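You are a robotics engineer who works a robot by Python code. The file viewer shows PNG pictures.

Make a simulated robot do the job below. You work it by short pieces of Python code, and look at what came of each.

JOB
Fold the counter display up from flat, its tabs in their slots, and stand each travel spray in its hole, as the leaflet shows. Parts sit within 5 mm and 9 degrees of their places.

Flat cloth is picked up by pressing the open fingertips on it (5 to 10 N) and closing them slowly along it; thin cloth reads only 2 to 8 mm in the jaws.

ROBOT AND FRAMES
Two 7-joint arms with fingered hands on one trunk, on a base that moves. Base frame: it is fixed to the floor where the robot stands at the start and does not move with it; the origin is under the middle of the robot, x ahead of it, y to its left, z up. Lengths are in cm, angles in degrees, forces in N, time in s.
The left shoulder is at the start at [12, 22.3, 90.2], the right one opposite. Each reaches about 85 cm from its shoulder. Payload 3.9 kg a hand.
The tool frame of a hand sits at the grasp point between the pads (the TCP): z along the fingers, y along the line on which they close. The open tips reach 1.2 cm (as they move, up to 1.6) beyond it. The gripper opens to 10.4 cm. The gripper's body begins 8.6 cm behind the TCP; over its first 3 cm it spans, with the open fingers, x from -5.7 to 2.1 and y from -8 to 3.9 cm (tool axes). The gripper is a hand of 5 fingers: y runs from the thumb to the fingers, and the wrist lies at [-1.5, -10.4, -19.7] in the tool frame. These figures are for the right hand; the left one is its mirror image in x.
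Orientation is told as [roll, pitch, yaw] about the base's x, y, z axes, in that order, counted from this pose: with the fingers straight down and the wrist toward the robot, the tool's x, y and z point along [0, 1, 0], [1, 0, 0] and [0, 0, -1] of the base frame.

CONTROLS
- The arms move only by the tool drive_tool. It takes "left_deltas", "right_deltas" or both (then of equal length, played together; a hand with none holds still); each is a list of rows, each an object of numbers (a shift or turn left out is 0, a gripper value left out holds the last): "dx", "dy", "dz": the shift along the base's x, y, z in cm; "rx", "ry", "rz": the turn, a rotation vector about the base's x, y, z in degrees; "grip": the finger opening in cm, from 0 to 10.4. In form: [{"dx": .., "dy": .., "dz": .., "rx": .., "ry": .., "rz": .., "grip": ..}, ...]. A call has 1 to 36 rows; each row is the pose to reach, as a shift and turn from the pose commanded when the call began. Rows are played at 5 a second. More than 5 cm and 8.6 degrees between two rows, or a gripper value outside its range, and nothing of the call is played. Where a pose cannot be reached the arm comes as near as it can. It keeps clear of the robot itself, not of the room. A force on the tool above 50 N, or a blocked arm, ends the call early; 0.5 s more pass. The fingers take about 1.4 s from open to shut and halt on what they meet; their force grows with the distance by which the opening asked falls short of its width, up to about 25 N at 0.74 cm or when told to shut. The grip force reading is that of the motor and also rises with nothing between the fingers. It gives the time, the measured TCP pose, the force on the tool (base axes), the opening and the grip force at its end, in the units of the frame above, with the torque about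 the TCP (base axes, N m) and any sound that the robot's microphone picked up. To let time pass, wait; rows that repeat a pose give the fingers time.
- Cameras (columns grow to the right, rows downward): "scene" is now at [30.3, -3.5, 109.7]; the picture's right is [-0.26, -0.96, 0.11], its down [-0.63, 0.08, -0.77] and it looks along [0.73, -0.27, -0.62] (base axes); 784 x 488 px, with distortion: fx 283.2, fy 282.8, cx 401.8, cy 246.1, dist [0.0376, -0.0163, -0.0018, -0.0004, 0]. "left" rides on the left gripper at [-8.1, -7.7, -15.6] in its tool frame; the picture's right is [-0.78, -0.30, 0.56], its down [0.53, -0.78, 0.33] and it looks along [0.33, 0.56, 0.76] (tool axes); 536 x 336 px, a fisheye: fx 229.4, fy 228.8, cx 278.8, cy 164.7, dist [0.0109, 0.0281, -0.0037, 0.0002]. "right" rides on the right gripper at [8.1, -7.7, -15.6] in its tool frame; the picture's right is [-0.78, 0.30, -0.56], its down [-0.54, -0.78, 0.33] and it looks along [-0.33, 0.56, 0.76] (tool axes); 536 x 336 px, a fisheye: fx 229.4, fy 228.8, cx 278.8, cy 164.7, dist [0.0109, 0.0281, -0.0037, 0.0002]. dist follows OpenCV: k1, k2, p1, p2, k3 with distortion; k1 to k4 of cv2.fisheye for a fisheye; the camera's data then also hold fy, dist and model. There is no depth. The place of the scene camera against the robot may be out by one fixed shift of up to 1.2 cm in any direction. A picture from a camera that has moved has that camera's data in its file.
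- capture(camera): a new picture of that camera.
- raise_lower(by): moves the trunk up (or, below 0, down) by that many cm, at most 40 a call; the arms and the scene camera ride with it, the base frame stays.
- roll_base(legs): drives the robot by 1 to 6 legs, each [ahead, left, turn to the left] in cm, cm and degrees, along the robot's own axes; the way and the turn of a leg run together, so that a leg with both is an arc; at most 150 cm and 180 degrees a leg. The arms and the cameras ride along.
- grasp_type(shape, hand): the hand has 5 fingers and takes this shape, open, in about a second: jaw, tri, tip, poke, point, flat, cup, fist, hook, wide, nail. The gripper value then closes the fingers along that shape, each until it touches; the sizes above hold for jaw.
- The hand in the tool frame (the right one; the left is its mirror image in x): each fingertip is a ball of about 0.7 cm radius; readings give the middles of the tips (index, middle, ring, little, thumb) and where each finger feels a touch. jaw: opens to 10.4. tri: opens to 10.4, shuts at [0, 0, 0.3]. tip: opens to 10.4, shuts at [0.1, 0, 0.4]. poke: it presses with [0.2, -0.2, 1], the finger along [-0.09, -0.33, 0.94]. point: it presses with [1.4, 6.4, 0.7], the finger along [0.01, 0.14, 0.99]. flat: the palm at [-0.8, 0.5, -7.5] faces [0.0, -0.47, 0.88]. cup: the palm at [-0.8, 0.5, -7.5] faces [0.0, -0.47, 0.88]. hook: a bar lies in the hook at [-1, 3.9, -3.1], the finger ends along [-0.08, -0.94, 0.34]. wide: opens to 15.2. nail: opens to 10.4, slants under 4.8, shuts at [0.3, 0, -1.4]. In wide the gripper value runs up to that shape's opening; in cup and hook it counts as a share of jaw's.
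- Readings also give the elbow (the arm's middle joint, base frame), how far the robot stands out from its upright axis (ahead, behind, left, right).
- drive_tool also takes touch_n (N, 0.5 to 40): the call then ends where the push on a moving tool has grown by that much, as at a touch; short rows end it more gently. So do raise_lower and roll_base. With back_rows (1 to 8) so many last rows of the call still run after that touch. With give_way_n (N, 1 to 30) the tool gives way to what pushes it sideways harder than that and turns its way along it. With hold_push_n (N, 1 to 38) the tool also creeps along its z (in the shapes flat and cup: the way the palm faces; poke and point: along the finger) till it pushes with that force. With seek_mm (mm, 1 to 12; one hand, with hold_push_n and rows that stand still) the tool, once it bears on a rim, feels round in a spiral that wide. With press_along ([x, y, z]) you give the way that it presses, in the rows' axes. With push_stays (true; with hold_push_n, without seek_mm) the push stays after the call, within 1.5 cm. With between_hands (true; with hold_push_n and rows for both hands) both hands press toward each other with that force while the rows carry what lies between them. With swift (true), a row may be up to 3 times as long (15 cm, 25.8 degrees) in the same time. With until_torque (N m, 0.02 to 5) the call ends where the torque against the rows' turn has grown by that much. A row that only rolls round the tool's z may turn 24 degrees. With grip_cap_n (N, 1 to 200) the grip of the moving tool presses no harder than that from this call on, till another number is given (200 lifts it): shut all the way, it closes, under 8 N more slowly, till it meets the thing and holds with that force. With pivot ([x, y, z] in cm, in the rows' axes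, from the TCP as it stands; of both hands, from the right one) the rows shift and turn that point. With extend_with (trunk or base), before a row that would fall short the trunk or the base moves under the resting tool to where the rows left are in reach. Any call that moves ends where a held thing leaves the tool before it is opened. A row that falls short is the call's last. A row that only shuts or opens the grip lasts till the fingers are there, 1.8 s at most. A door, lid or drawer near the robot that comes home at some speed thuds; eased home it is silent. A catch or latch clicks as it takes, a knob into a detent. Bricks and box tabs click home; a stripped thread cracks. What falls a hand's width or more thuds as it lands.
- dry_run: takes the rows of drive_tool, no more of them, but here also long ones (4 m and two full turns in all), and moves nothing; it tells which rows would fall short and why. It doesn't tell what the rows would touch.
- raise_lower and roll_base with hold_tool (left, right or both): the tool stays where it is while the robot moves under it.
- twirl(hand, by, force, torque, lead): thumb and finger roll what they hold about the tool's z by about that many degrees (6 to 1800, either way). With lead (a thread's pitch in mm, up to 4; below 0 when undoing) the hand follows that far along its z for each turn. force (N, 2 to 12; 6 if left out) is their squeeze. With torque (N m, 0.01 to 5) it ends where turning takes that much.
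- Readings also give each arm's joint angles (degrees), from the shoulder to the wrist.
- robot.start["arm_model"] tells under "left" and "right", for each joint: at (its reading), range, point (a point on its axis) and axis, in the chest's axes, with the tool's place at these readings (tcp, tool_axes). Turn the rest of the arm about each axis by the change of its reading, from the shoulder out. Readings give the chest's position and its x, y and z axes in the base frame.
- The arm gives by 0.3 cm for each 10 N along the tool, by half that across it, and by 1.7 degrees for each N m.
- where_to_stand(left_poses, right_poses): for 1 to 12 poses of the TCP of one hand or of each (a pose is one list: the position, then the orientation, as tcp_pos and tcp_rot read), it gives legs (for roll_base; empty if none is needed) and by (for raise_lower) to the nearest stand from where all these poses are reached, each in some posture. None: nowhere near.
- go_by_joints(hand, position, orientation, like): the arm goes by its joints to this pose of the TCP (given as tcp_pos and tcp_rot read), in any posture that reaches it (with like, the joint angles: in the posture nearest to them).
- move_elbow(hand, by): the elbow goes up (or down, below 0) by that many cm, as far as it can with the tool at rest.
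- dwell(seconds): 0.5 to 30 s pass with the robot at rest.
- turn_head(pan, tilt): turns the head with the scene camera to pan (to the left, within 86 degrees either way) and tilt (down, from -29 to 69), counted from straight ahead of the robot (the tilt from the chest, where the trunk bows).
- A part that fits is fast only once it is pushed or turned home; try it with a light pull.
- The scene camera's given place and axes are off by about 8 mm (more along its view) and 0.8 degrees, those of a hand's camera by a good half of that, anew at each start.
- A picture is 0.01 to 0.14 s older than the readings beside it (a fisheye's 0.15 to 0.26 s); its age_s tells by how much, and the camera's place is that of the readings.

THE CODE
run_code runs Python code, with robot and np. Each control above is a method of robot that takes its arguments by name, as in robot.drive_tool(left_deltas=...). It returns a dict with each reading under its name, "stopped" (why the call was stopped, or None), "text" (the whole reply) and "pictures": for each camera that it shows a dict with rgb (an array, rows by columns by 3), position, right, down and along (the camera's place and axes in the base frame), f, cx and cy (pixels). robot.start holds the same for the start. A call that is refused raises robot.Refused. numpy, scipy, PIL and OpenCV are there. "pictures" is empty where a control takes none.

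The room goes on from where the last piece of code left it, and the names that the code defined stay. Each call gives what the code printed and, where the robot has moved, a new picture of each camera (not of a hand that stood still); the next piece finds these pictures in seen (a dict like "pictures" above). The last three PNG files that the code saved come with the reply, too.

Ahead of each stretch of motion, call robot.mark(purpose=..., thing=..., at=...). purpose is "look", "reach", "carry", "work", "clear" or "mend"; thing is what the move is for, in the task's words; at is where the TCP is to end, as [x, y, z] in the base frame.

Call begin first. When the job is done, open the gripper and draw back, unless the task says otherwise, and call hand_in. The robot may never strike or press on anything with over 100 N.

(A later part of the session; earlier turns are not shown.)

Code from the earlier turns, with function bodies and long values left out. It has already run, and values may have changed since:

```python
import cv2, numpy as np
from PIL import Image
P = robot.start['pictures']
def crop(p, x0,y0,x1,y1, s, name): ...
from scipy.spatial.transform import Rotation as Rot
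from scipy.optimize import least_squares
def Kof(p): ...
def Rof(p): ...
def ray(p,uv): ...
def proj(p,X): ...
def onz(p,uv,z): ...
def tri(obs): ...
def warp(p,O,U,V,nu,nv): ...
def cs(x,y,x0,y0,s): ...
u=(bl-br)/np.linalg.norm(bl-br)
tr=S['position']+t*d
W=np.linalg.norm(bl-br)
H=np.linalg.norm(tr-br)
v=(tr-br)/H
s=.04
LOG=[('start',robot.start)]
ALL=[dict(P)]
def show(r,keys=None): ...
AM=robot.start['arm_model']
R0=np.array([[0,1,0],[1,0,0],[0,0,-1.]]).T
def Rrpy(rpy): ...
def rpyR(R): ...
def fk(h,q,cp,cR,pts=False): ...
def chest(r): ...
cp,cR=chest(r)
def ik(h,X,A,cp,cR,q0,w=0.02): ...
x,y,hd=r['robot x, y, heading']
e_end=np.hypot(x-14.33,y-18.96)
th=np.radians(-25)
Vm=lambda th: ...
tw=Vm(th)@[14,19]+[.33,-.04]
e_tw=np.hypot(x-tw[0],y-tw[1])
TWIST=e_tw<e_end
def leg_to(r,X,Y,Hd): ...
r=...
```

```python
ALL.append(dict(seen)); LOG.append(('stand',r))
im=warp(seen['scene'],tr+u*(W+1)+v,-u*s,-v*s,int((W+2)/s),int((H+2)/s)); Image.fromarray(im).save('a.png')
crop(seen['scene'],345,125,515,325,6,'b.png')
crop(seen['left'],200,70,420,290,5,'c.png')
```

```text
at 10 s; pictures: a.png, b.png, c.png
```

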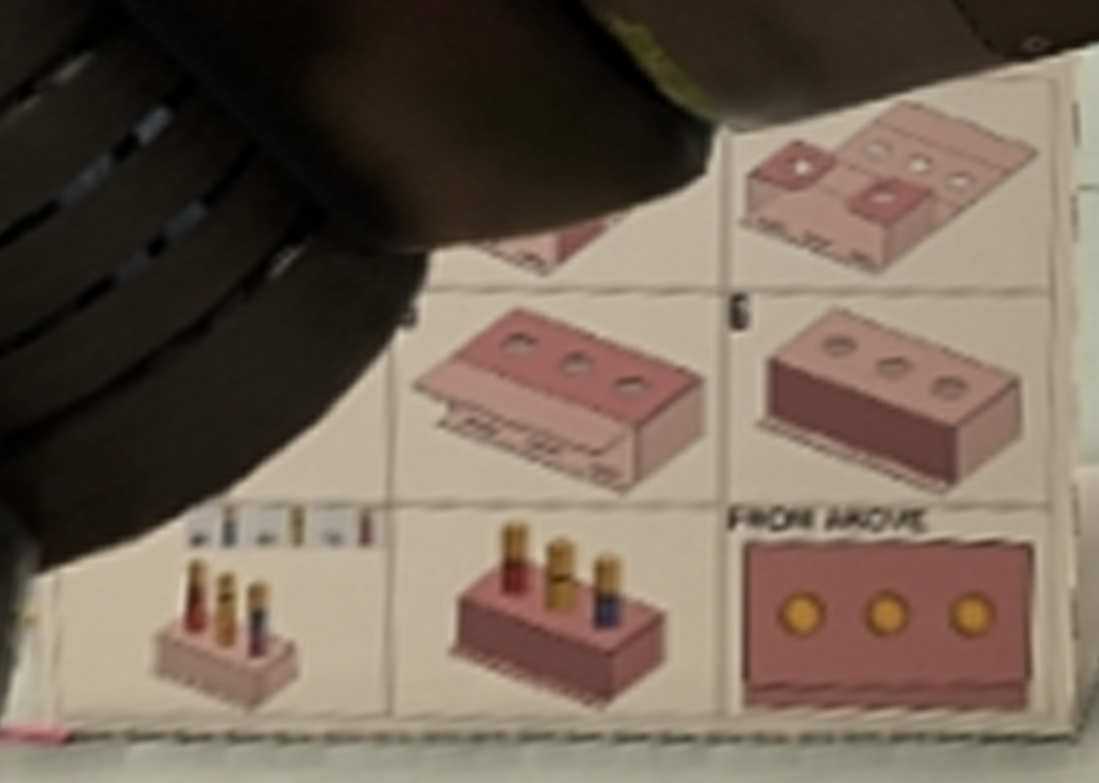

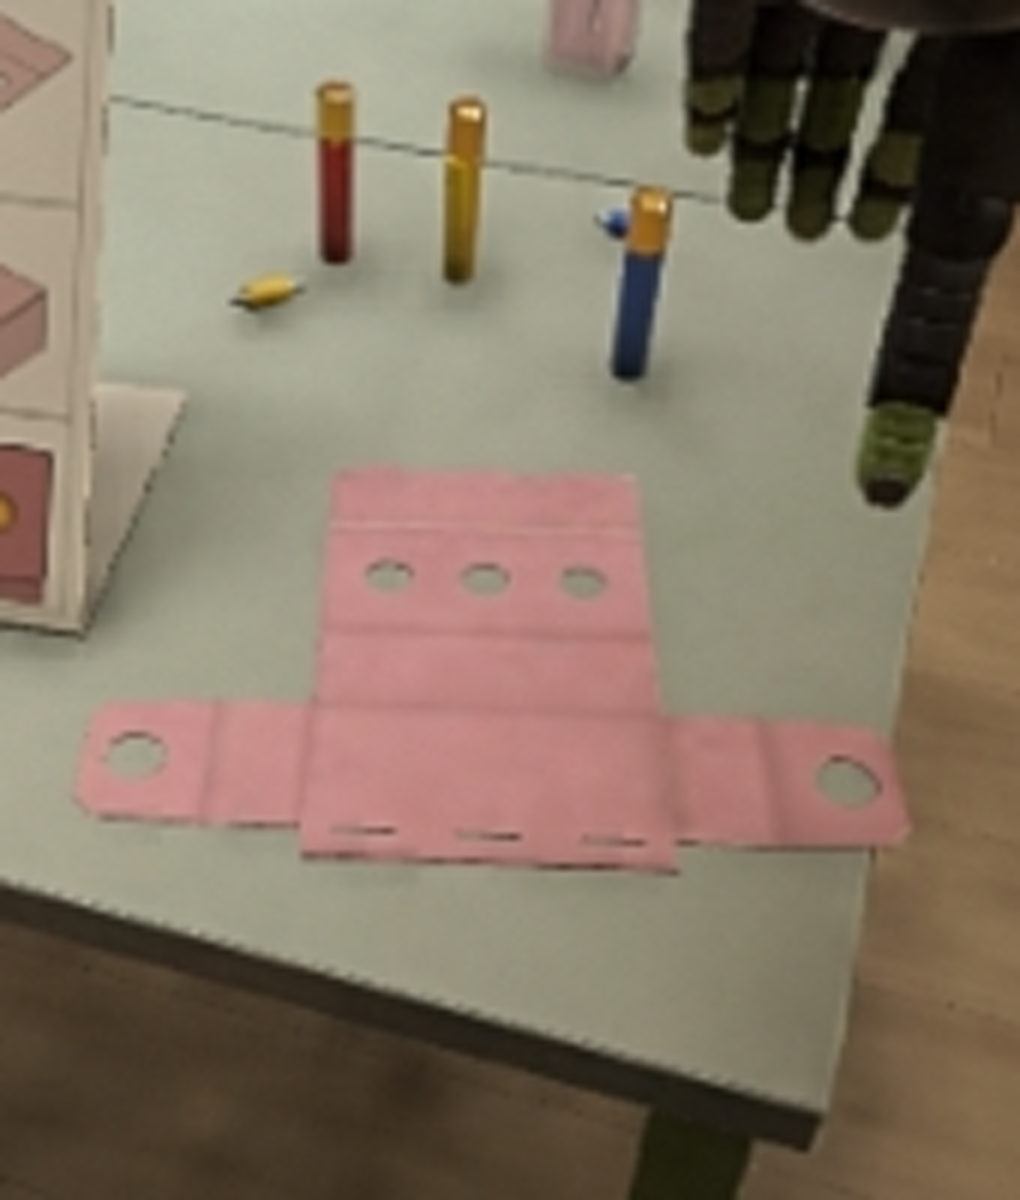

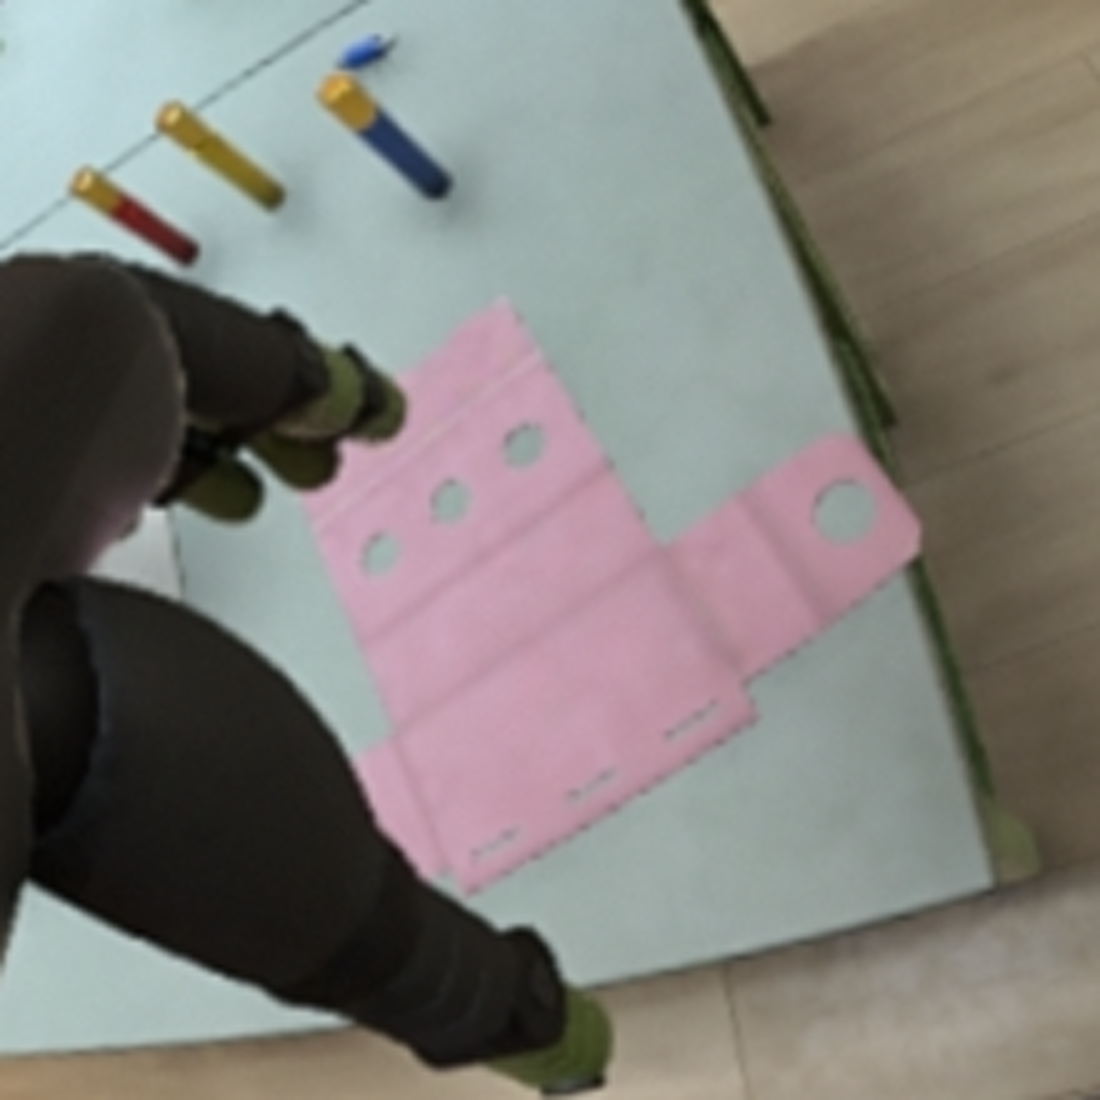

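```python
from scipy import ndimage as ndi
CAL={'scene':np.zeros(6),'left':np.zeros(6),'right':np.zeros(6)}
def corr(p,c):
    q=dict(p); R=Rof(p)
    q['position']=np.array(p['position'],float)+R.T@c[:3]
    R2=Rot.from_rotvec(np.radians(c[3:6])).as_matrix().T@R
    q['right'],q['down'],q['along']=R2
    return q
def pink(p):
    im=np.asarray(p['rgb']).astype(np.float32)
    return (im[...,0]+0.5*im[...,2]-1.5*im[...,1])/(im.sum(2)/3+20)
def contour_pts(p,seed,up=4):
    k=pink(p); x,y=np.round(seed).astype(int)
    vin=np.median(k[y-2:y+3,x-2:x+3]); thr=0.5*(vin-0.06)
    K=cv2.resize(k,None,fx=up,fy=up,interpolation=cv2.INTER_CUBIC)
    lab,n=ndi.label(K>thr); m=(lab==lab[y*up+up//2,x*up+up//2]).astype(np.uint8)
    cn,_=cv2.findContours(m,cv2.RETR_LIST,cv2.CHAIN_APPROX_NONE)
    out=np.vstack([c[:,0,:] for c in cn if len(c)>20]).astype(float)
    return ((out+.5)/up-.5)[::3],vin
views=[(0,'scene'),(0,'left'),(0,'right'),(1,'scene'),(2,'scene'),(2,'left'),(2,'right')]
CP={}
for i,c in views:
    p=ALL[i][c]; CP[i,c],vin=contour_pts(p,proj(p,[63,-19,82.5])[0]); print(i,c,len(CP[i,c]),vin)
gn=['W','vf','vw','vb','Lw','ch','Ll','hu','hv','hr','wu','wv','wr']
g0=np.array([7.3,-8.3,-7.0,0,17.2,1.0,16.2,4.5,8.3,1.1,14.7,-3.5,1.3])
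def segd(Q,poly):
    a=np.array(poly); b=np.roll(a,-1,0); d=b-a
    t=np.clip(((Q[:,None]-a)*d).sum(2)/((d*d).sum(1)+1e-9),0,1)
    D=np.linalg.norm(Q[:,None]-a-t[...,None]*d,axis=2).min(1)
    ins=((a[:,1]>Q[:,1,None])!=(b[:,1]>Q[:,1,None]))&(Q[:,0,None]<a[:,0]+(Q[:,1,None]-a[:,1])*d[:,0]/(d[:,1]+1e-12))
    return np.where(ins.sum(1)%2==1,-D,D)
def outline(g):
    W,vf,vw,vb,Lw,ch,Ll=g[:7]
    h=[(W,vf),(W,vw),(Lw-ch,vw),(Lw,vw+ch),(Lw,vb-ch),(Lw-ch,vb),(W,vb),(W,Ll)]
    return h+[(-a,b) for a,b in h[::-1]]
def sdf(Q,g):
    d=segd(Q,outline(g)); hu,hv,hr,wu,wv,wr=g[7:]
    for cx,cy,rr in [(-hu,hv,hr),(0,hv,hr),(hu,hv,hr),(wu,wv,wr),(-wu,wv,wr)]:
        d=np.maximum(d,rr-np.hypot(Q[:,0]-cx,Q[:,1]-cy))
    return d
def bframe(pose):
    a=np.radians(pose[2]); return np.array([pose[0],pose[1]]),np.array([np.cos(a),np.sin(a)]),np.array([np.sin(a),-np.cos(a)])
def toB(X,pose):
    o,U,V=bframe(pose); return np.c_[(X[:,:2]-o)@U,(X[:,:2]-o)@V]
def res(x,fs):
    pose=x[:3]; z=x[3]; g=x[4:17].copy(); g[3]=0; out=[]
    cal={c:x[17+6*j:23+6*j] for j,c in enumerate(['scene','left','right'])}
    for n,(i,c) in enumerate(views):
        p=corr(ALL[i][c],cal[c]); X=onz(p,CP[i,c],z); dist=np.linalg.norm(X-p['position'],axis=1)
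        e=sdf(toB(X,pose),g)/dist*p['f']-x[35+n]
        out.append(np.sign(e)*np.sqrt(2*fs*fs*np.log1p((e/fs)**2/2))*0.5)
    pri=[cal['scene'][:3]/0.7,cal['scene'][3:]/0.6,cal['left'][:3]/.35,cal['left'][3:]/.4,cal['right'][:3]/.35,cal['right'][3:]/.4,x[35:]/0.2,[x[7]]]
    return np.concatenate(out+pri)
x=np.r_[64.3,-21.3,14,82.3,g0,np.zeros(18),np.zeros(len(views))]
for fs in (4,1.5,0.5):
    sol=least_squares(res,x,args=(fs,),max_nfev=25); x=sol.x
print(x[:4]); print(dict(zip(gn,np.round(x[4:17],2)))); print(x[17:35].reshape(3,6)); print(x[35:])
print(np.sqrt(np.diag(np.linalg.inv(sol.jac.T@sol.jac)))[:35])
for j,c in enumerate(['scene','left','right']): CAL[c]=x[17+6*j:23+6*j].copy()
BP=x[:3].copy(); ZT=x[3]; G=x[4:17].copy()
def topview(p,pose,z,u0=20,v0=20,nu=1000,nv=800,s=.04):
    o,U,V=bframe(pose); O=np.r_[o+U*u0+V*v0,z]
    return warp(p,O,np.r_[-U*s,0],np.r_[-V*s,0],nu,nv)
ims=[]
for i,c in views[:3]+views[4:]:
    im=topview(corr(ALL[i][c],CAL[c]),BP,ZT,20,20,500,400,.08).copy()
    pl=np.array([((20-a)/.08,(20-b)/.08) for a,b in outline(G)])
    cv2.polylines(im,[np.round(pl).astype(np.int32)],True,(0,0,255),1); ims.append(im)
Image.fromarray(np.vstack([np.hstack(ims[:3]),np.hstack(ims[3:])])).save('a.png')
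```

```text
0 scene 835 0.29227942
0 left 750 0.2715736
0 right 622 0.30107528
1 scene 621 0.32765532
2 scene 633 0.3255814
2 left 630 0.25128207
2 right 553 0.27496272
[ 64.04 -22.01  14.95  82.38]
{'W': np.float64(7.41), 'vf': np.float64(-8.5), 'vw': np.float64(-6.95), 'vb': np.float64(-0.0), 'Lw': np.float64(16.86), 'ch': np.float64(1.14), 'Ll': np.float64(16.5), 'hu': np.float64(4.46), 'hv': np.float64(8.42), 'hr': np.float64(1.05), 'wu': np.float64(14.63), 'wv': np.float64(-3.47), 'wr': np.float64(1.26)}
[[ 0.09 -0.12 -1.68 -0.25  0.74 -0.1 ]
 [-0.25  0.15  0.4  -0.1  -0.39 -0.51]
 [ 0.12  0.08  0.46 -0.21  0.02  0.24]]
[ 0.01 -0.06 -0.01  0.14  0.   -0.18 -0.02]
[0.08 0.05 0.15 0.27 0.03 0.05 0.05 1.   0.07 0.06 0.08 0.04 0.05 0.03 0.06 0.04 0.03 0.1  0.19 0.09 0.06 0.1  0.11 0.18 0.18 0.14 0.2  0.18 0.14
 0.17 0.17 0.19 0.16 0.14 0.14]
at 10 s; pictures: a.png
```

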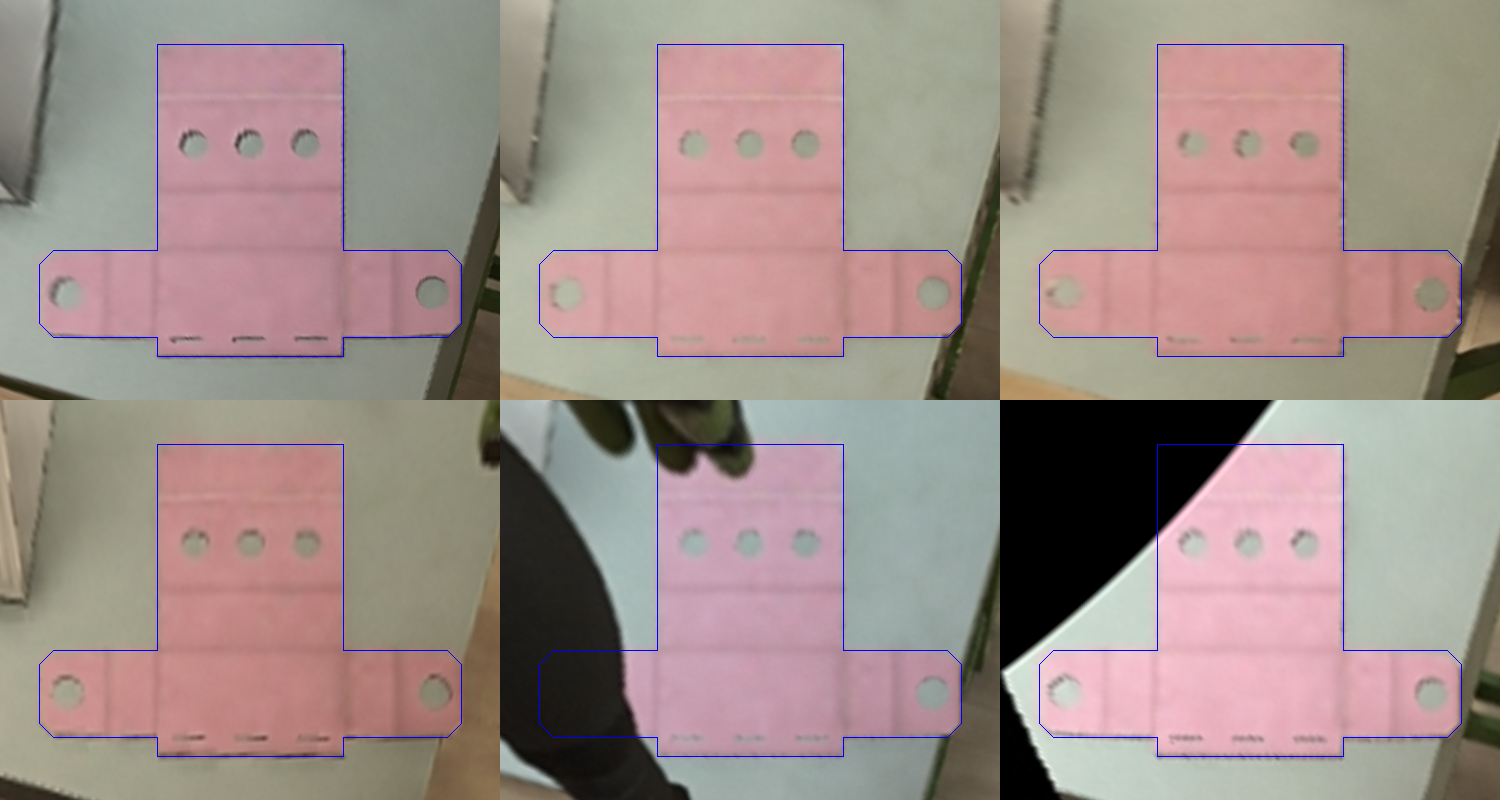

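```python
tv=[topview(corr(ALL[i][c],CAL[c]),BP,ZT,20,20,1333,1050,.03).astype(float) for i,c in [(0,'scene'),(0,'left'),(0,'right'),(2,'scene'),(1,'scene')]]
av=np.mean(tv,0); g_=av.mean(2)
Image.fromarray(np.clip((av-100)*2.2,0,255).astype(np.uint8)).save('a.png')
from scipy.signal import find_peaks
pv=g_[:,int(13.5/.03):int(26.5/.03)].mean(1); pu=g_[int(21/.03):int(22/.03)].mean(0)+g_[int(25/.03):int(26/.03)].mean(0)
print('v dark',20-.03*find_peaks(-pv,prominence=2)[0],'v light',20-.03*find_peaks(pv,prominence=4)[0]); print('u dark',20-.03*find_peaks(-pu,prominence=4)[0])
ims=[warp(corr(ALL[i][c],CAL[c]),[90,0,ZT-.15],[0,-.1,0],[-.1,0,0],450,450) for i,c in [(0,'scene'),(2,'scene'),(2,'left')]]
Image.fromarray(np.hstack(ims)).save('b.png')
for im in ims:
    k=im.astype(float); a=k[...,1]-k[...,0]
    for rows in (slice(100,150),slice(340,390)):
        pr=ndi.gaussian_filter1d(k[rows,40:95,2].mean(0),1,order=1); print('y edge',-(40+np.argmax(pr))*.1,end='  ')
    for cols in (slice(80,130),slice(330,400)):
        pr=ndi.gaussian_filter1d(k[385:440,cols,2].mean(1),1,order=1); print('x edge',90-(385+np.argmin(pr))*.1,end='  ')
    print()
```

```text
v dark [12.8  11.78  9.26  4.88  0.14 -7.06 -8.47] v light [12.29 10.04  7.1   4.04 -1.03 -7.57]
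u dark [ 17.12  11.48   7.64  -7.54 -11.71 -17.2  -17.86]
y edge -7.300000000000001  y edge -6.800000000000001  x edge 47.699999999999996  x edge 47.199999999999996  
y edge -7.2  y edge -6.7  x edge 47.599999999999994  x edge 47.199999999999996  
y edge -7.4  y edge -7.0  x edge 47.8  x edge 47.199999999999996
at 10 s; pictures: a.png, b.png
```

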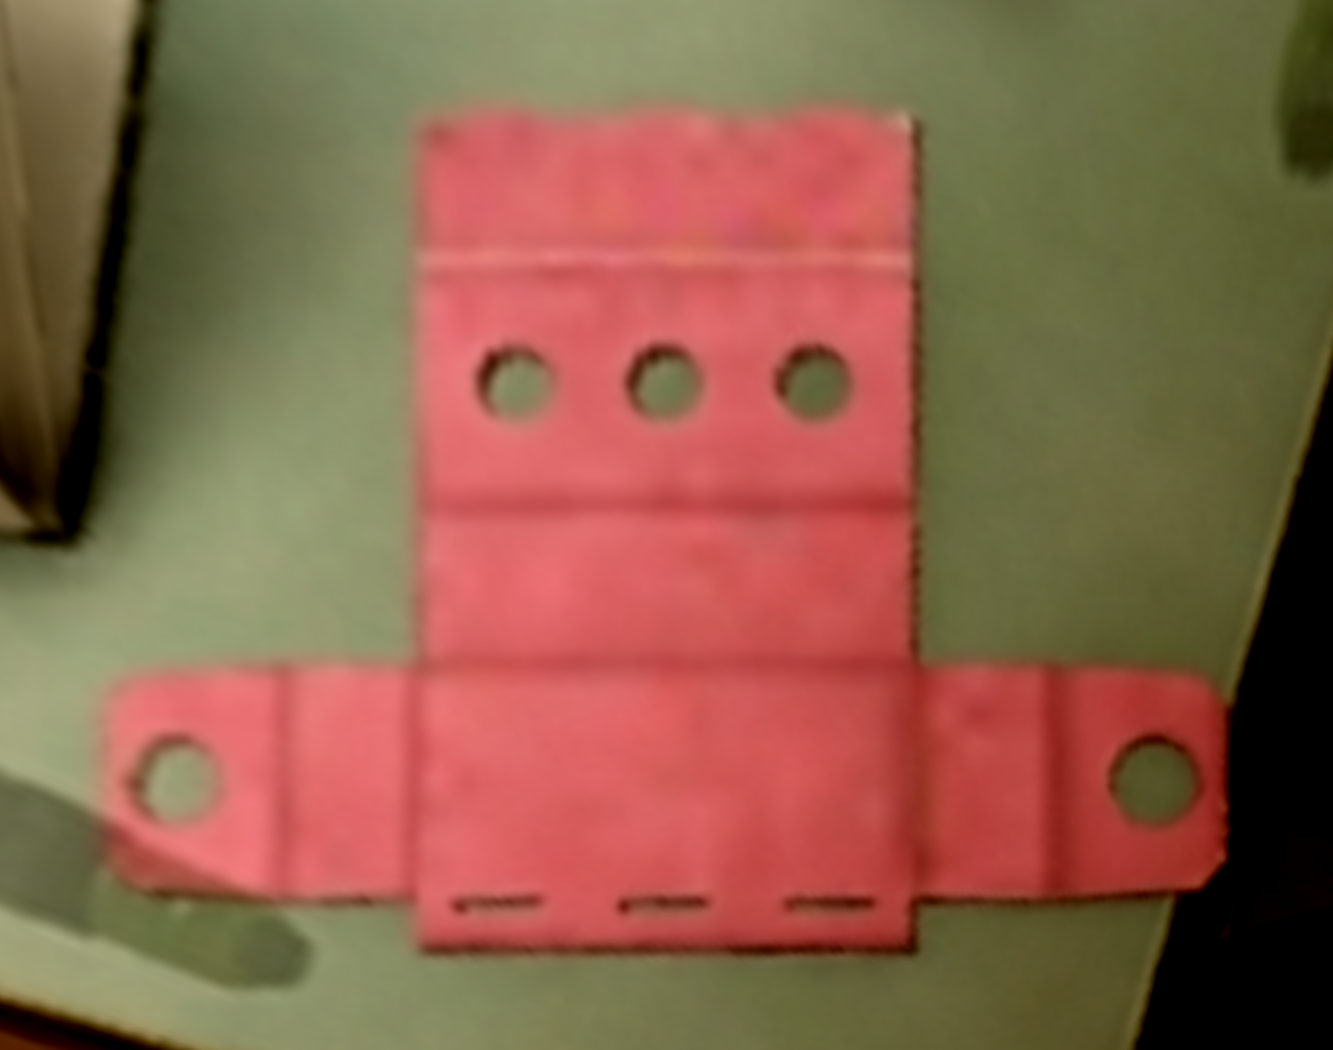

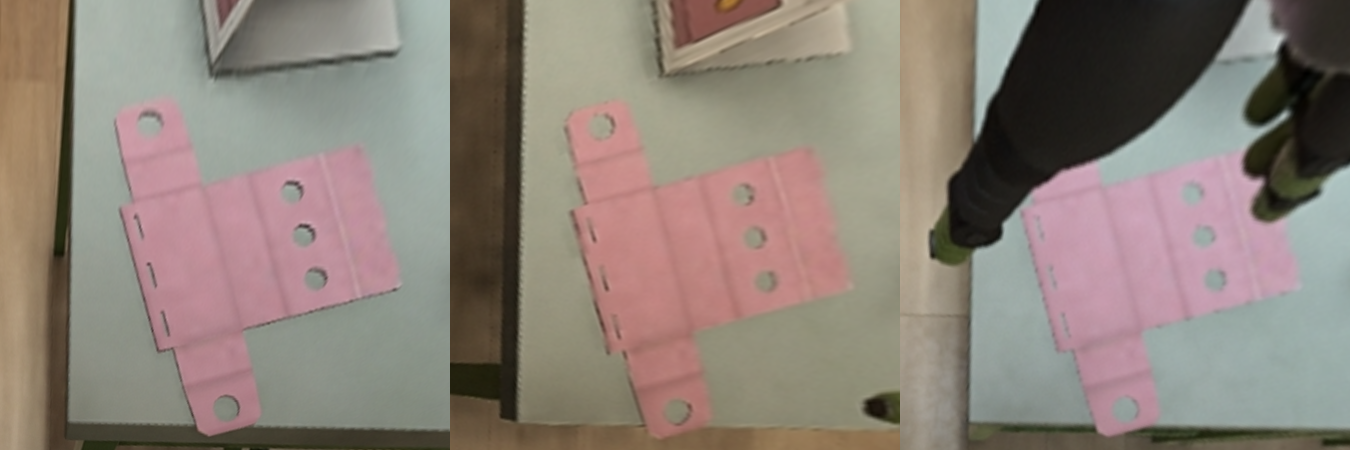

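```python
robot.mark(purpose='reach',thing='counter display',at=[48,-10,81])
r=robot.grasp_type(shape='tip',hand='right')
show(r,['right_'])
c1=robot.capture(camera='right')
print(c1.keys())
crop(c1['pictures']['right'],200,90,536,336,3,'a.png')
```

```text
right_tcp_pos : [19.14, 0.46, 107.58]
right_tcp_rot : [0.1, 0.0, -79.5]
right_ft_force : [0.3, 0.5, -0.4]
right_moment : [0.0, 0.01, -0.02]
right_width : 10.34
right_grip_force : 0.2
right_shape : tip
right_fingertips : [[0.03, 5.82, 0.25], [-0.85, -0.34, -4.29], [-2.49, -0.8, -5.03], [-3.58, -0.88, -5.56], [-0.03, -5.91, 0.19]]
right_joint angles : [54.1, 113.1, -27.7, 132.0, 98.9, -65.4, 31.8]
right_elbow : [-2.02, 34.68, 122.72]
dict_keys(['stopped', 'text', 'taken', 'pictures'])
at 11 s; pictures: scene, a.png
```

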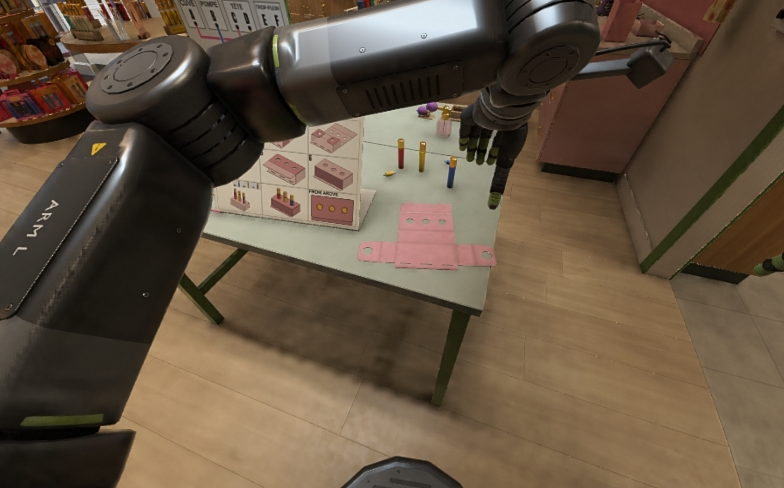

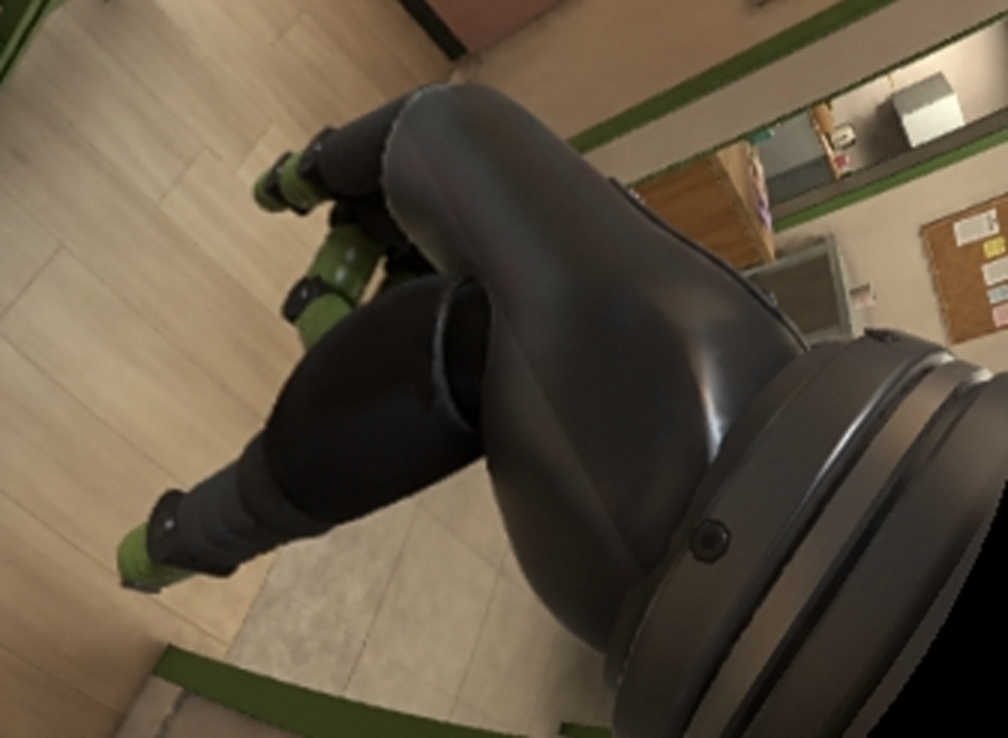

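```python
from scipy.spatial.transform import Slerp
from scipy.interpolate import CubicSpline, PchipInterpolator
ST={'r':r}
def cur(h): 
    r=ST['r']; return np.array(r[h+'_tcp_pos'],float),Rrpy(r[h+'_tcp_rot'])
def torows(start,poses,grips=None):
    X0,A0=start; out=[]
    for i,(X,A) in enumerate(poses):
        d=X-X0; w=Rot.from_matrix(A@A0.T).as_rotvec(degrees=True)
        row=dict(dx=float(d[0]),dy=float(d[1]),dz=float(d[2]),rx=float(w[0]),ry=float(w[1]),rz=float(w[2]))
        if grips is not None and grips[i] is not None: row['grip']=float(grips[i])
        out.append(row)
    return out
def ease(n,k=0.6):
    t=np.arange(1,n+1)/n; return (1-k)*t+k*(3*t*t-2*t**3)
def spline(keys,n,k=0.6,wrot=0.45):
    Xs=np.array([a for a,b in keys]); Rs=Rot.from_matrix(np.array([b for a,b in keys]))
    d=[max(np.linalg.norm(Xs[i+1]-Xs[i]),wrot*np.degrees((Rs[i+1]*Rs[i].inv()).magnitude()),1e-3) for i in range(len(keys)-1)]
    s=np.r_[0,np.cumsum(d)]; s/=s[-1]; t=np.clip(ease(n,k),0,1)
    X=PchipInterpolator(s,Xs)(t); A=Slerp(s,Rs)(t).as_matrix()
    return list(zip(X,A))
def steps(start,poses):
    ps=[start]+list(poses)
    return max(np.linalg.norm(b[0]-a[0]) for a,b in zip(ps,ps[1:])), max(np.degrees(Rot.from_matrix(b[1]@a[1].T).magnitude()) for a,b in zip(ps,ps[1:]))
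def Bax(pose):
    o,U,V=bframe(pose); return np.r_[o,ZT],np.r_[U,0],np.r_[V,0],np.array([0,0,1.])
def B(pose,u,v,h):
    o,U,V,Z=Bax(pose); return o+u*U+v*V+h*Z
def inB(pose,X):
    o,U,V,Z=Bax(pose); return (np.array(X)-o)@np.array([U,V,Z]).T
def rv(a,deg): return Rot.from_rotvec(np.array(a)*np.radians(deg)).as_matrix()
def ori(pose,p,roll=0,yaw=0):
    # palm down pointing along v; pitched down by p; rolled (up->left) about v; yawed to the left
    o,U,V,Z=Bax(pose); A=np.array([U,Z,V]).T
    return rv(Z,yaw)@rv(V,-roll)@rv(U,p)@A
def tips(h,r=None):
    r=r or ST['r']; X=np.array(r[h+'_tcp_pos']); A=Rrpy(r[h+'_tcp_rot'])
    return X+np.array(r[h+'_fingertips'])@A.T
def go(left=None,right=None,lg=None,rg=None,dry=False,**kw):
    a={}
    if left is not None: a['left_deltas']=torows(cur('left'),left,lg)
    if right is not None: a['right_deltas']=torows(cur('right'),right,rg)
    if dry:
        r=robot.dry_run(**a); print(r['text']); return r
    r=robot.drive_tool(**a,**kw); ST['r']=r; LOG.append(('drive',r)); return r
def rep(r,hs=('left','right')):
    print('t',r['t'],'stopped:',r['stopped'])
    known=('left_','right_','t:','trunk','robot x','stands','chest','head')
    for l in r['text'].split('\n'):
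        if not l.startswith(known): print('>>',l)
    for h in hs:
        for k in r:
            if k.startswith(h+'_'): print(' ',k,r[k])
IDX=np.array([0.03,5.82,0.25])
def at(pt,A,off): return (np.array(pt)-A@np.array(off),A)
P1=np.array([57.5,-14.6,15.0])
Lpre=(B(BP,0,7.5,3.0),ori(BP,88.5))
print(Lpre[0],rpyR(Lpre[1]))
Lp=spline([cur('left'),(Lpre[0]+[-1.5,2,7],Lpre[1]),Lpre],16)
Rpre=at(B(P1,-13,-13,-1.5),ori(P1,30,12),IDX); print(Rpre[0],rpyR(Rpre[1]))
Rp=spline([cur('right'),(np.array([32,3,88.]),ori(P1,52,8)),Rpre],16)
print(steps(cur('left'),Lp),steps(cur('right'),Rp))
d=go(Lp,Rp,dry=True); print(d.keys())
cp,cR=chest(ST['r'])
def simik(h,poses,q=None,every=1):
    q=np.array(ST['r'][h+'_joint angles']) if q is None else q
    for i,(X,A) in enumerate(poses):
        q,e=ik(h,X,A,cp,cR,q)
        if i%every==every-1 or e>.3: print(i,np.round(q),round(e,2),fk(h,q,cp,cR,True)[2][3])
    return q
q=simik('right',Rp,every=4)
seq=[Rpre,at(B(P1,-7,-5.5,3.3),ori(P1,30,12),IDX),at(B(P1,0,-14,2),ori(P1,30,0),IDX),at(B(P1,14.5,-5.7,-1.5),ori(P1,30,0),IDX),at(B(P1,7,-5.5,3.3),ori(P1,30,0),IDX),
 (B(P1,7.5,-10,6.5),ori(P1,20,45)),(B(P1,7.5,-5.7,6.5),ori(P1,20,90)),(B(P1,5,-5.7,3.5),ori(P1,20,-25)),(B(P1,-7.5,-5.7,6.5),ori(P1,20,-90)),(B(P1,-5,-5.7,3.5),ori(P1,20,25))]
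for a,b in zip(seq,seq[1:]): q=simik('right',spline([a,b],8),q,every=8)
d=go(None,[Rp[7]]+seq,dry=True)
```

```text
[ 65.98 -29.25  85.38] [  0.    -1.5  -75.05]
[39.75 -2.66 76.08] [-23.03 -57.9  -55.2 ]
(np.float64(2.737335733220951), np.float64(0.48953918426042736)) (np.float64(3.0672408748035727), np.float64(5.258019551084956))
right hand would fall short: row 3, 4, 5, 6, 7, 8, 9, 10, 11, 12, 13, 14, 15, 16 (row 3: joint 4 at its end (1 is at the shoulder); short by 0.6 cm and 1.0 degrees; another posture of the arm reaches the last pose; with extend_with the robot looks for a place from which the rows are in reach)
left fingertips at the last pose, as now bent (base frame): [[67.0, -34.9, 85.3], [68.6, -34.6, 85.2], [70.3, -34.2, 85.6], [71.7, -33.5, 87.5], [64.5, -23.4, 85.1]]
right fingertips at the last pose, as now bent (base frame): [[41.6, -5.4, 81.0], [38.3, 1.0, 78.3], [36.6, 1.4, 78.6], [35.4, 1.7, 79.0], [38.0, -0.2, 71.2]]
dict_keys(['stopped', 'text', 'right hand would fall short', 'left fingertips at the last pose, as now bent (base frame)', 'right fingertips at the last pose, as now bent (base frame)', 'pictures'])
2 [ 59. 117. -43. 144.  82. -51.  42.] 0.56 [ -1.5   37.16 122.46]
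3 [ 72. 112. -57. 144.  76. -52.  41.] 2.82 [ -2.53  36.01 118.43]
4 [ 119.  110. -103.  144.   67.  -60.   34.] 4.96 [ -2.73  34.66 109.16]
5 [ 170.  138. -142.  144.   57.  -81.   11.] 6.65 [ 6.39 32.29 90.44]
6 [ 158.  147. -146.  144.   50.  -61.    1.] 7.4 [ 9.41 38.99 88.6 ]
7 [ 140.  147. -147.  144.   47.  -36.   -2.] 7.17 [ 8.14 46.09 92.94]
8 [ 131.  147. -147.  144.   48.  -23.   -7.] 7.7 [ 7.61 48.96 95.82]
9 [ 127.  147. -147.  144.   53.  -17.  -14.] 9.35 [ 7.38 50.19 97.36]
10 [ 126.  147. -147.  144.   59.  -15.  -21.] 11.66 [ 7.31 50.59 97.92]
11 [ 126.  147. -147.  144.   65.  -14.  -28.] 14.23 [ 7.3  50.65 98.  ]
12 [ 126.  147. -147.  143.   75.  -13.  -39.] 16.77 [ 7.33 50.46 97.73]
13 [ 128.  147. -147.  141.   90.  -14.  -54.] 19.01 [ 7.4  50.07 97.2 ]
14 [ 129.  147. -147.  139.  100.  -15.  -65.] 20.84 [ 7.47 49.73 96.75]
15 [ 130.  147. -147.  137.  106.  -16.  -71.] 22.16 [ 7.52 49.47 96.42]
0 [ 131.  147. -147.  138.  102.  -16.  -68.] 22.41 [ 7.56 49.25 96.15]
1 [ 132.  147. -147.  139.   97.  -17.  -62.] 22.82 [ 7.62 48.89 95.74]
2 [ 133.  147. -147.  140.   91.  -18.  -56.] 23.35 [ 7.71 48.43 95.21]
3 [ 135.  147. -147.  141.   86.  -19.  -50.] 23.98 [ 7.8  47.9  94.64]
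4 [ 137.  147. -147.  142.   81.  -21.  -45.] 24.65 [ 7.91 47.33 94.08]
5 [ 138.  147. -147.  143.   78.  -22.  -41.] 25.29 [ 8.01 46.8  93.57]
6 [ 139.  147. -147.  143.   76.  -23.  -38.] 25.84 [ 8.09 46.36 93.17]
7 [ 140.  147. -147.  144.   75.  -24.  -37.] 26.2 [ 8.14 46.07 92.92]
0 [ 139.  147. -147.  144.   76.  -23.  -37.] 26.31 [ 8.08 46.42 93.23]
1 [ 138.  147. -147.  144.   78.  -22.  -39.] 26.52 [ 7.99 46.91 93.67]
2 [ 136.  147. -147.  144.   82.  -21.  -41.] 26.83 [ 7.88 47.5  94.25]
3 [ 134.  147. -147.  144.   87.  -20.  -44.] 27.23 [ 7.76 48.16 94.92]
4 [ 132.  147. -147.  144.   92.  -19.  -48.] 27.71 [ 7.64 48.81 95.63]
5 [ 130.  147. -147.  144.   98.  -19.  -52.] 28.2 [ 7.53 49.39 96.33]
6 [ 128.  147. -147.  144.  102.  -18.  -56.] 28.62 [ 7.45 49.85 96.91]
7 [ 127.  147. -147.  144.  105.  -18.  -58.] 28.92 [ 7.39 50.14 97.29]
0 [ 128.  147. -147.  144.  104.  -19.  -57.] 30.02 [ 7.43 49.91 96.98]
1 [ 129.  147. -147.  144.  102.  -20.  -55.] 31.74 [ 7.5  49.55 96.53]
2 [ 131.  147. -147.  144.  101.  -22.  -52.] 33.9 [ 7.58 49.13 96.02]
3 [ 132.  147. -147.  144.   99.  -24.  -50.] 36.29 [ 7.66 48.69 95.51]
4 [ 134.  147. -147.  144.   98.  -26.  -49.] 38.71 [ 7.73 48.28 95.05]
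5 [ 135.  147. -147.  144.   98.  -27.  -48.] 40.93 [ 7.8  47.91 94.66]
6 [ 136.  147. -147.  144.   97.  -28.  -47.] 42.74 [ 7.85 47.63 94.38]
7 [ 136.  147. -147.  144.   97.  -29.  -46.] 43.91 [ 7.88 47.46 94.21]
0 [ 136.  147. -147.  144.   97.  -29.  -46.] 43.34 [ 7.9  47.37 94.12]
1 [ 137.  147. -147.  144.   96.  -28.  -45.] 42.45 [ 7.93 47.24 93.98]
2 [ 137.  147. -147.  144.   95.  -28.  -44.] 41.36 [ 7.96 47.06 93.81]
3 [ 138.  147. -147.  144.   94.  -28.  -43.] 40.16 [ 8.   46.86 93.62]
4 [ 139.  147. -147.  144.   93.  -28.  -41.] 38.97 [ 8.03 46.65 93.43]
5 [ 139.  147. -147.  144.   91.  -28.  -40.] 37.89 [ 8.07 46.45 93.26]
6 [ 140.  147. -147.  144.   91.  -27.  -39.] 37.02 [ 8.1  46.29 93.12]
7 [ 140.  147. -147.  144.   90.  -27.  -38.] 36.47 [ 8.12 46.18 93.02]
0 [ 140.  147. -147.  144.   92.  -27.  -44.] 36.24 [ 8.14 46.09 92.94]
1 [ 141.  147. -147.  144.   95.  -28.  -52.] 35.87 [ 8.17 45.93 92.8 ]
2 [ 141.  147. -147.  144.   99.  -28.  -62.] 35.41 [ 8.21 45.7  92.62]
3 [ 142.  147. -147.  144.  102.  -29.  -72.] 34.9 [ 8.26 45.43 92.4 ]
4 [ 143.  147. -147.  144.  105.  -30.  -81.] 34.38 [ 8.31 45.13 92.16]
5 [ 144.  147. -147.  144.  107.  -32.  -90.] 33.9 [ 8.37 44.82 91.92]
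6 [ 144.  147. -147.  144.  109.  -33.  -96.] 33.51 [ 8.42 44.55 91.71]
7 [ 145.  147. -147.  144.  109.  -34. -100.] 33.25 [ 8.46 44.36 91.57]
0 [ 146.  147. -147.  144.  108.  -35. -102.] 33.3 [ 8.5  44.14 91.42]
1 [ 146.  147. -147.  144.  107.  -36. -105.] 33.39 [ 8.56 43.8  91.18]
2 [ 147.  147. -147.  144.  105.  -38. -109.] 33.54 [ 8.63 43.39 90.91]
3 [ 149.  147. -147.  144.  103.  -40. -113.] 33.73 [ 8.72 42.95 90.62]
4 [ 150.  147. -147.  144.  102.  -42. -118.] 33.95 [ 8.79 42.52 90.36]
5 [ 151.  147. -147.  144.  100.  -44. -122.] 34.19 [ 8.86 42.14 90.13]
6 [ 151.  147. -147.  144.   99.  -45. -125.] 34.4 [ 8.92 41.85 89.96]
7 [ 152.  147. -147.  144.   98.  -46. -128.] 34.55 [ 8.95 41.66 89.86]
0 [ 151.  147. -147.  144.   99.  -44. -121.] 34.46 [ 8.91 41.9  89.99]
1 [ 150.  147. -147.  144.  101.  -41. -110.] 34.41 [ 8.84 42.28 90.21]
2 [ 149.  147. -147.  144.  102.  -37.  -96.] 34.5 [ 8.75 42.76 90.5 ]
3 [ 148.  147. -147.  144.  101.  -32.  -79.] 34.76 [ 8.66 43.27 90.83]
4 [ 147.  147. -147.  144.   98.  -27.  -60.] 35.14 [ 8.57 43.75 91.15]
5 [ 146.  147. -147.  144.   92.  -24.  -39.] 35.55 [ 8.5  44.13 91.41]
6 [ 145.  147. -147.  144.   86.  -23.  -20.] 35.88 [ 8.45 44.39 91.6 ]
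7 [ 144.  147. -147.  144.   80.  -22.   -7.] 36.09 [ 8.42 44.53 91.7 ]
0 [ 145.  147. -147.  144.   76.  -22.    2.] 35.46 [ 8.43 44.49 91.67]
1 [ 145.  147. -147.  144.   70.  -23.   16.] 34.48 [ 8.45 44.41 91.61]
2 [ 145.  147. -147.  144.   62.  -24.   33.] 33.26 [ 8.47 44.28 91.52]
3 [ 146.  147. -147.  144.   55.  -26.   50.] 31.89 [ 8.5  44.1  91.39]
4 [ 146.  147. -147.  144.   50.  -28.   65.] 30.48 [ 8.55 43.86 91.22]
5 [ 147.  147. -147.  144.   47.  -31.   78.] 29.16 [ 8.59 43.61 91.05]
6 [ 148.  147. -147.  144.   45.  -33.   87.] 28.07 [ 8.64 43.36 90.89]
7 [ 148.  147. -147.  144.   45.  -35.   93.] 27.36 [ 8.67 43.2  90.78]
0 [ 147.  147. -147.  144.   44.  -32.   84.] 27.56 [ 8.63 43.41 90.92]
1 [ 147.  147. -147.  144.   45.  -28.   70.] 27.8 [ 8.58 43.7  91.11]
2 [ 146.  147. -147.  144.   49.  -24.   49.] 27.97 [ 8.53 43.96 91.29]
3 [ 146.  147. -147.  144.   57.  -21.   23.] 28.03 [ 8.5  44.12 91.41]
4 [ 145.  147. -147.  144.   69.  -20.   -7.] 27.98 [ 8.49 44.18 91.45]
5 [ 146.  147. -147.  144.   80.  -21.  -33.] 27.88 [ 8.49 44.15 91.43]
6 [ 146.  147. -147.  144.   87.  -23.  -52.] 27.79 [ 8.51 44.09 91.38]
7 [ 146.  147. -147.  144.   90.  -25.  -63.] 27.74 [ 8.52 44.03 91.34]
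right hand would fall short: row 1, 2, 3, 4, 5, 6, 7, 8, 9, 10, 11 (row 1: joint 4 at its end (1 is at the shoulder); short by 14.6 cm and 24.0 degrees; another posture of the arm reaches the last pose; with extend_with the robot looks for a place from which the rows are in reach)
right fingertips at the last pose, as now bent (base frame): [[54.0, -12.0, 90.9], [49.8, -6.4, 87.5], [48.2, -6.1, 88.1], [47.1, -5.7, 88.6], [48.5, -9.2, 81.0]]
at 11 s; pictures: scene
```

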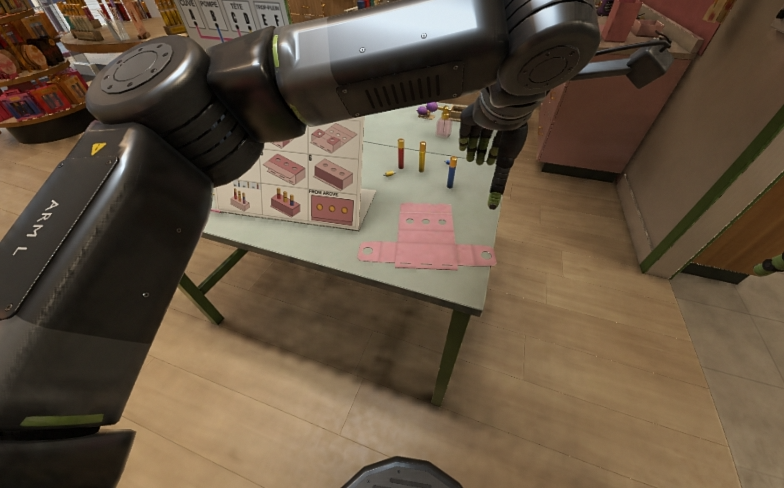

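```python
qn=np.array(ST['r']['right_joint angles'])
def simq(h,seq,q,n=8):
    for a,b in zip(seq,seq[1:]):
        em=0
        for X,A in spline([a,b],n): q,e=ik(h,X,A,cp,cR,q); em=max(em,e)
        print('   ',np.round(q),round(em,2),fk(h,q,cp,cR,True)[2][3])
    return q
for q0 in ([-10,45,-10,100,90,-40,0],[-10,45,-10,100,90,40,0],[-10,45,-10,100,-90,40,170],[0,60,-10,100,0,-40,90]):
    q,e=ik('right',*Rpre,cp,cR,np.array(q0,float)); print(np.round(q),e,fk('right',q,cp,cR,True)[2][3])
    if e<.1:
        print(np.array([fk('right',qn+(q-qn)*t,cp,cR)[0] for t in np.linspace(0,1,6)]).round(0).tolist())
        simq('right',seq,q)
```

```text
[-25.  17. -14. 111.  44.  22. -48.] 0.0010808738474845769 [18.46 44.12 85.  ]
[[19.0, 1.0, 108.0], [28.0, -7.0, 102.0], [36.0, -10.0, 95.0], [41.0, -11.0, 89.0], [42.0, -9.0, 83.0], [40.0, -3.0, 76.0]]
    [-15.  -3. -11. 112.  41.   4. -60.] 0.0 [30.03 41.31 81.93]
    [-28.  -3. -25. 113.  40.  21. -56.] 0.0 [29.42 48.19 84.75]
    [ -9. -21. -31.  80.  35.  33. -59.] 0.0 [41.23 39.82 83.69]
    [-15. -18. -24. 100.  38.  16. -63.] 0.0 [39.13 42.56 83.76]
    [-17. -17. -28. 113.  16.   2. -88.] 0.0 [38.35 43.59 83.9 ]
    [  -9.  -20.  -26.  111.   -6.  -18. -108.] 0.0 [40.66 39.4  83.38]
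    [ -7. -14. -27.  98.  46.  28. -43.] 0.0 [37.8  38.44 82.28]
    [-11. -18. -11. 115. 108.  19. -40.] 0.0 [38.89 40.24 83.  ]
    [ -7.   3. -19. 110.  47.  10. -75.] 0.0 [27.89 36.47 81.  ]
[-22.  26. -23. 111.  63.  31. -62.] 0.0012922937752026884 [14.33 41.03 85.84]
[[19.0, 1.0, 108.0], [28.0, -6.0, 101.0], [36.0, -9.0, 95.0], [41.0, -10.0, 89.0], [42.0, -8.0, 83.0], [40.0, -3.0, 76.0]]
    [-14.   2. -15. 112.  71.   9. -86.] 0.0 [27.5  40.25 81.73]
    [-23.   6. -33. 113.  62.  30. -72.] 0.0 [25.02 44.9  83.53]
    [ -4. -14. -41.  80.  55.  39. -71.] 0.0 [38.06 36.69 82.06]
    [-11. -10. -32. 100.  62.  24. -81.] 0.0 [35.37 39.97 82.08]
    [ -17.  -16.  -29.  113.   43.    2. -114.] 0.0 [37.99 43.35 83.7 ]
    [ -10.  -23.  -24.  111.    3.  -18. -119.] 0.0 [42.05 40.29 84.14]
    [ -6. -11. -30.  98.  54.  31. -48.] 0.0 [36.18 37.22 81.7 ]
    [-10. -14. -14. 115. 107.  23. -36.] 0.0 [36.73 39.5  82.25]
    [ -7.   4. -20. 110.  52.  10. -79.] 0.0 [27.42 36.19 80.99]
[ -25.   18.  -15.  111. -133.  -23.  129.] 0.0010530997443101322 [17.83 43.73 85.1 ]
[[19.0, 1.0, 108.0], [20.0, -13.0, 104.0], [23.0, -20.0, 100.0], [28.0, -19.0, 94.0], [33.0, -13.0, 86.0], [40.0, -3.0, 76.0]]
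    [ -15.   -2.  -11.  112. -135.   -5.  116.] 0.0 [29.85 41.25 81.91]
    [ -27.   -2.  -26.  113. -136.  -22.  121.] 0.0 [28.83 47.82 84.56]
    [  -8.  -20.  -32.   80. -141.  -33.  118.] 0.0 [40.72 39.39 83.4 ]
    [ -15.  -17.  -25.  100. -138.  -17.  114.] 0.0 [38.67 42.29 83.53]
    [ -17.  -17.  -29.  113. -160.   -2.   89.] 0.0 [38.32 43.57 83.88]
    [ -11.  -23.  -23.  111. -164.   17.   48.] 0.99 [41.94 40.6  84.18]
    [  -4.   -9.  -32.   98. -121.  -34.  129.] 0.21 [35.09 36.29 81.37]
    [ -9. -10. -16. 115. -73. -27. 147.] 0.0 [34.9  38.73 81.73]
    [  -6.    5.  -21.  110. -124.  -12.   97.] 0.0 [26.85 35.84 81.  ]
[ -6.  44. -49. 111. -95. -53. 108.] 0.0020117131428766563 [ 7.99 31.52 88.93]
[[19.0, 1.0, 108.0], [15.0, -9.0, 101.0], [15.0, -16.0, 93.0], [20.0, -17.0, 86.0], [28.0, -13.0, 80.0], [40.0, -3.0, 76.0]]
    [  5.  32. -48. 112. -80. -46.  87.] 0.0 [14.26 27.79 84.93]
    [ -4.  24. -57. 113. -94. -56.  97.] 0.0 [17.52 33.58 83.06]
    [ 10.  -3. -61.  80. -98. -57. 100.] 0.0 [33.7  28.81 81.13]
    [  7.   8. -55. 100. -88. -51.  89.] 0.0 [27.22 29.26 80.94]
    [ 11.  13. -59. 113. -79. -44.  34.] 0.0 [25.12 26.72 81.51]
    [ 27.  15. -66. 111. -50. -52. -19.] 0.0 [25.32 18.3  84.2 ]
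    [ 13.   9. -56.  98. -92. -59. 119.] 0.0 [27.3  25.62 81.49]
    [  4.  16. -38. 115. -67. -56. 162.] 0.0 [22.47 29.29 81.65]
    [ 14.  31. -53. 110. -85. -45.  79.] 0.0 [15.7  23.53 85.19]
at 11 s; pictures: none, as the robot has not moved
```

```python
Xm=np.array([36,-10,93.]); Am=ori(P1,33,10)
q,e=ik('right',Xm,Am,cp,cR,np.array([0,48,-25,120,85,20,-70.])); print(np.round(q),e,fk('right',q,cp,cR,True)[2][3])
print(np.array([fk('right',qn+(q-qn)*t,cp,cR)[0] for t in np.linspace(0,1,6)]).round(0).tolist())
assert e<.1
robot.mark(purpose='reach',thing='counter display, right side wall',at=[float(a) for a in Xm])
r=robot.go_by_joints(hand='right',position=[float(a) for a in Xm],orientation=[float(a) for a in rpyR(Am)],like=[float(a) for a in q]); ST['r']=r
rep(r); show(r,['chest','trunk'])
```

```text
[  2.  59. -31. 135. 132.  47. -99.] 0.0017600192717282129 [ 2.82 26.19 95.76]
[[19.0, 1.0, 108.0], [30.0, -2.0, 104.0], [38.0, -3.0, 103.0], [42.0, -6.0, 103.0], [41.0, -9.0, 101.0], [36.0, -10.0, 93.0]]
t 14.8 stopped: None
  left_tcp_pos [53.26, -11.08, 110.26]
  left_tcp_rot [0.1, 0.1, -79.5]
  left_ft_force [-0.3, -0.1, -0.5]
  left_moment [0.06, 0.0, -0.02]
  left_width 10.36
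  left_grip_force 0.0
  left_shape jaw
  left_fingertips [[-0.65, 5.71, 0.26], [1.14, 5.93, 0.36], [2.79, 5.94, 0.03], [4.35, 5.67, -1.9], [-0.06, -5.92, 0.13]]
  left_joint angles [111.8, 6.0, -81.4, 86.5, 70.5, -95.1, 78.2]
  left_elbow [80.93, 10.02, 123.65]
  right_tcp_pos [36.0, -9.92, 92.98]
  right_tcp_rot [-17.6, -55.8, -60.1]
  right_ft_force [0.3, 0.0, 0.2]
  right_moment [-0.01, 0.01, -0.02]
  right_width 10.38
  right_grip_force 0.1
  right_shape tip
  right_fingertips [[0.0, 5.79, 0.23], [-0.96, -0.29, -4.67], [-2.53, -0.66, -5.48], [-3.6, -0.81, -6.24], [0.01, -5.96, 0.2]]
  right_joint angles [3.6, 60.3, -33.0, 135.3, 131.7, 48.6, -97.6]
  right_elbow [2.84, 25.61, 96.16]
trunk travel left (down, up) : [-25.3, 13.9]
chest position : [50.82, 40.12, 113.6]
chest axes : [[0.181, -0.9808, -0.0722], [0.9834, 0.1814, 0.0017], [0.0115, -0.0713, 0.9974]]
at 15 s; pictures: scene, right
```

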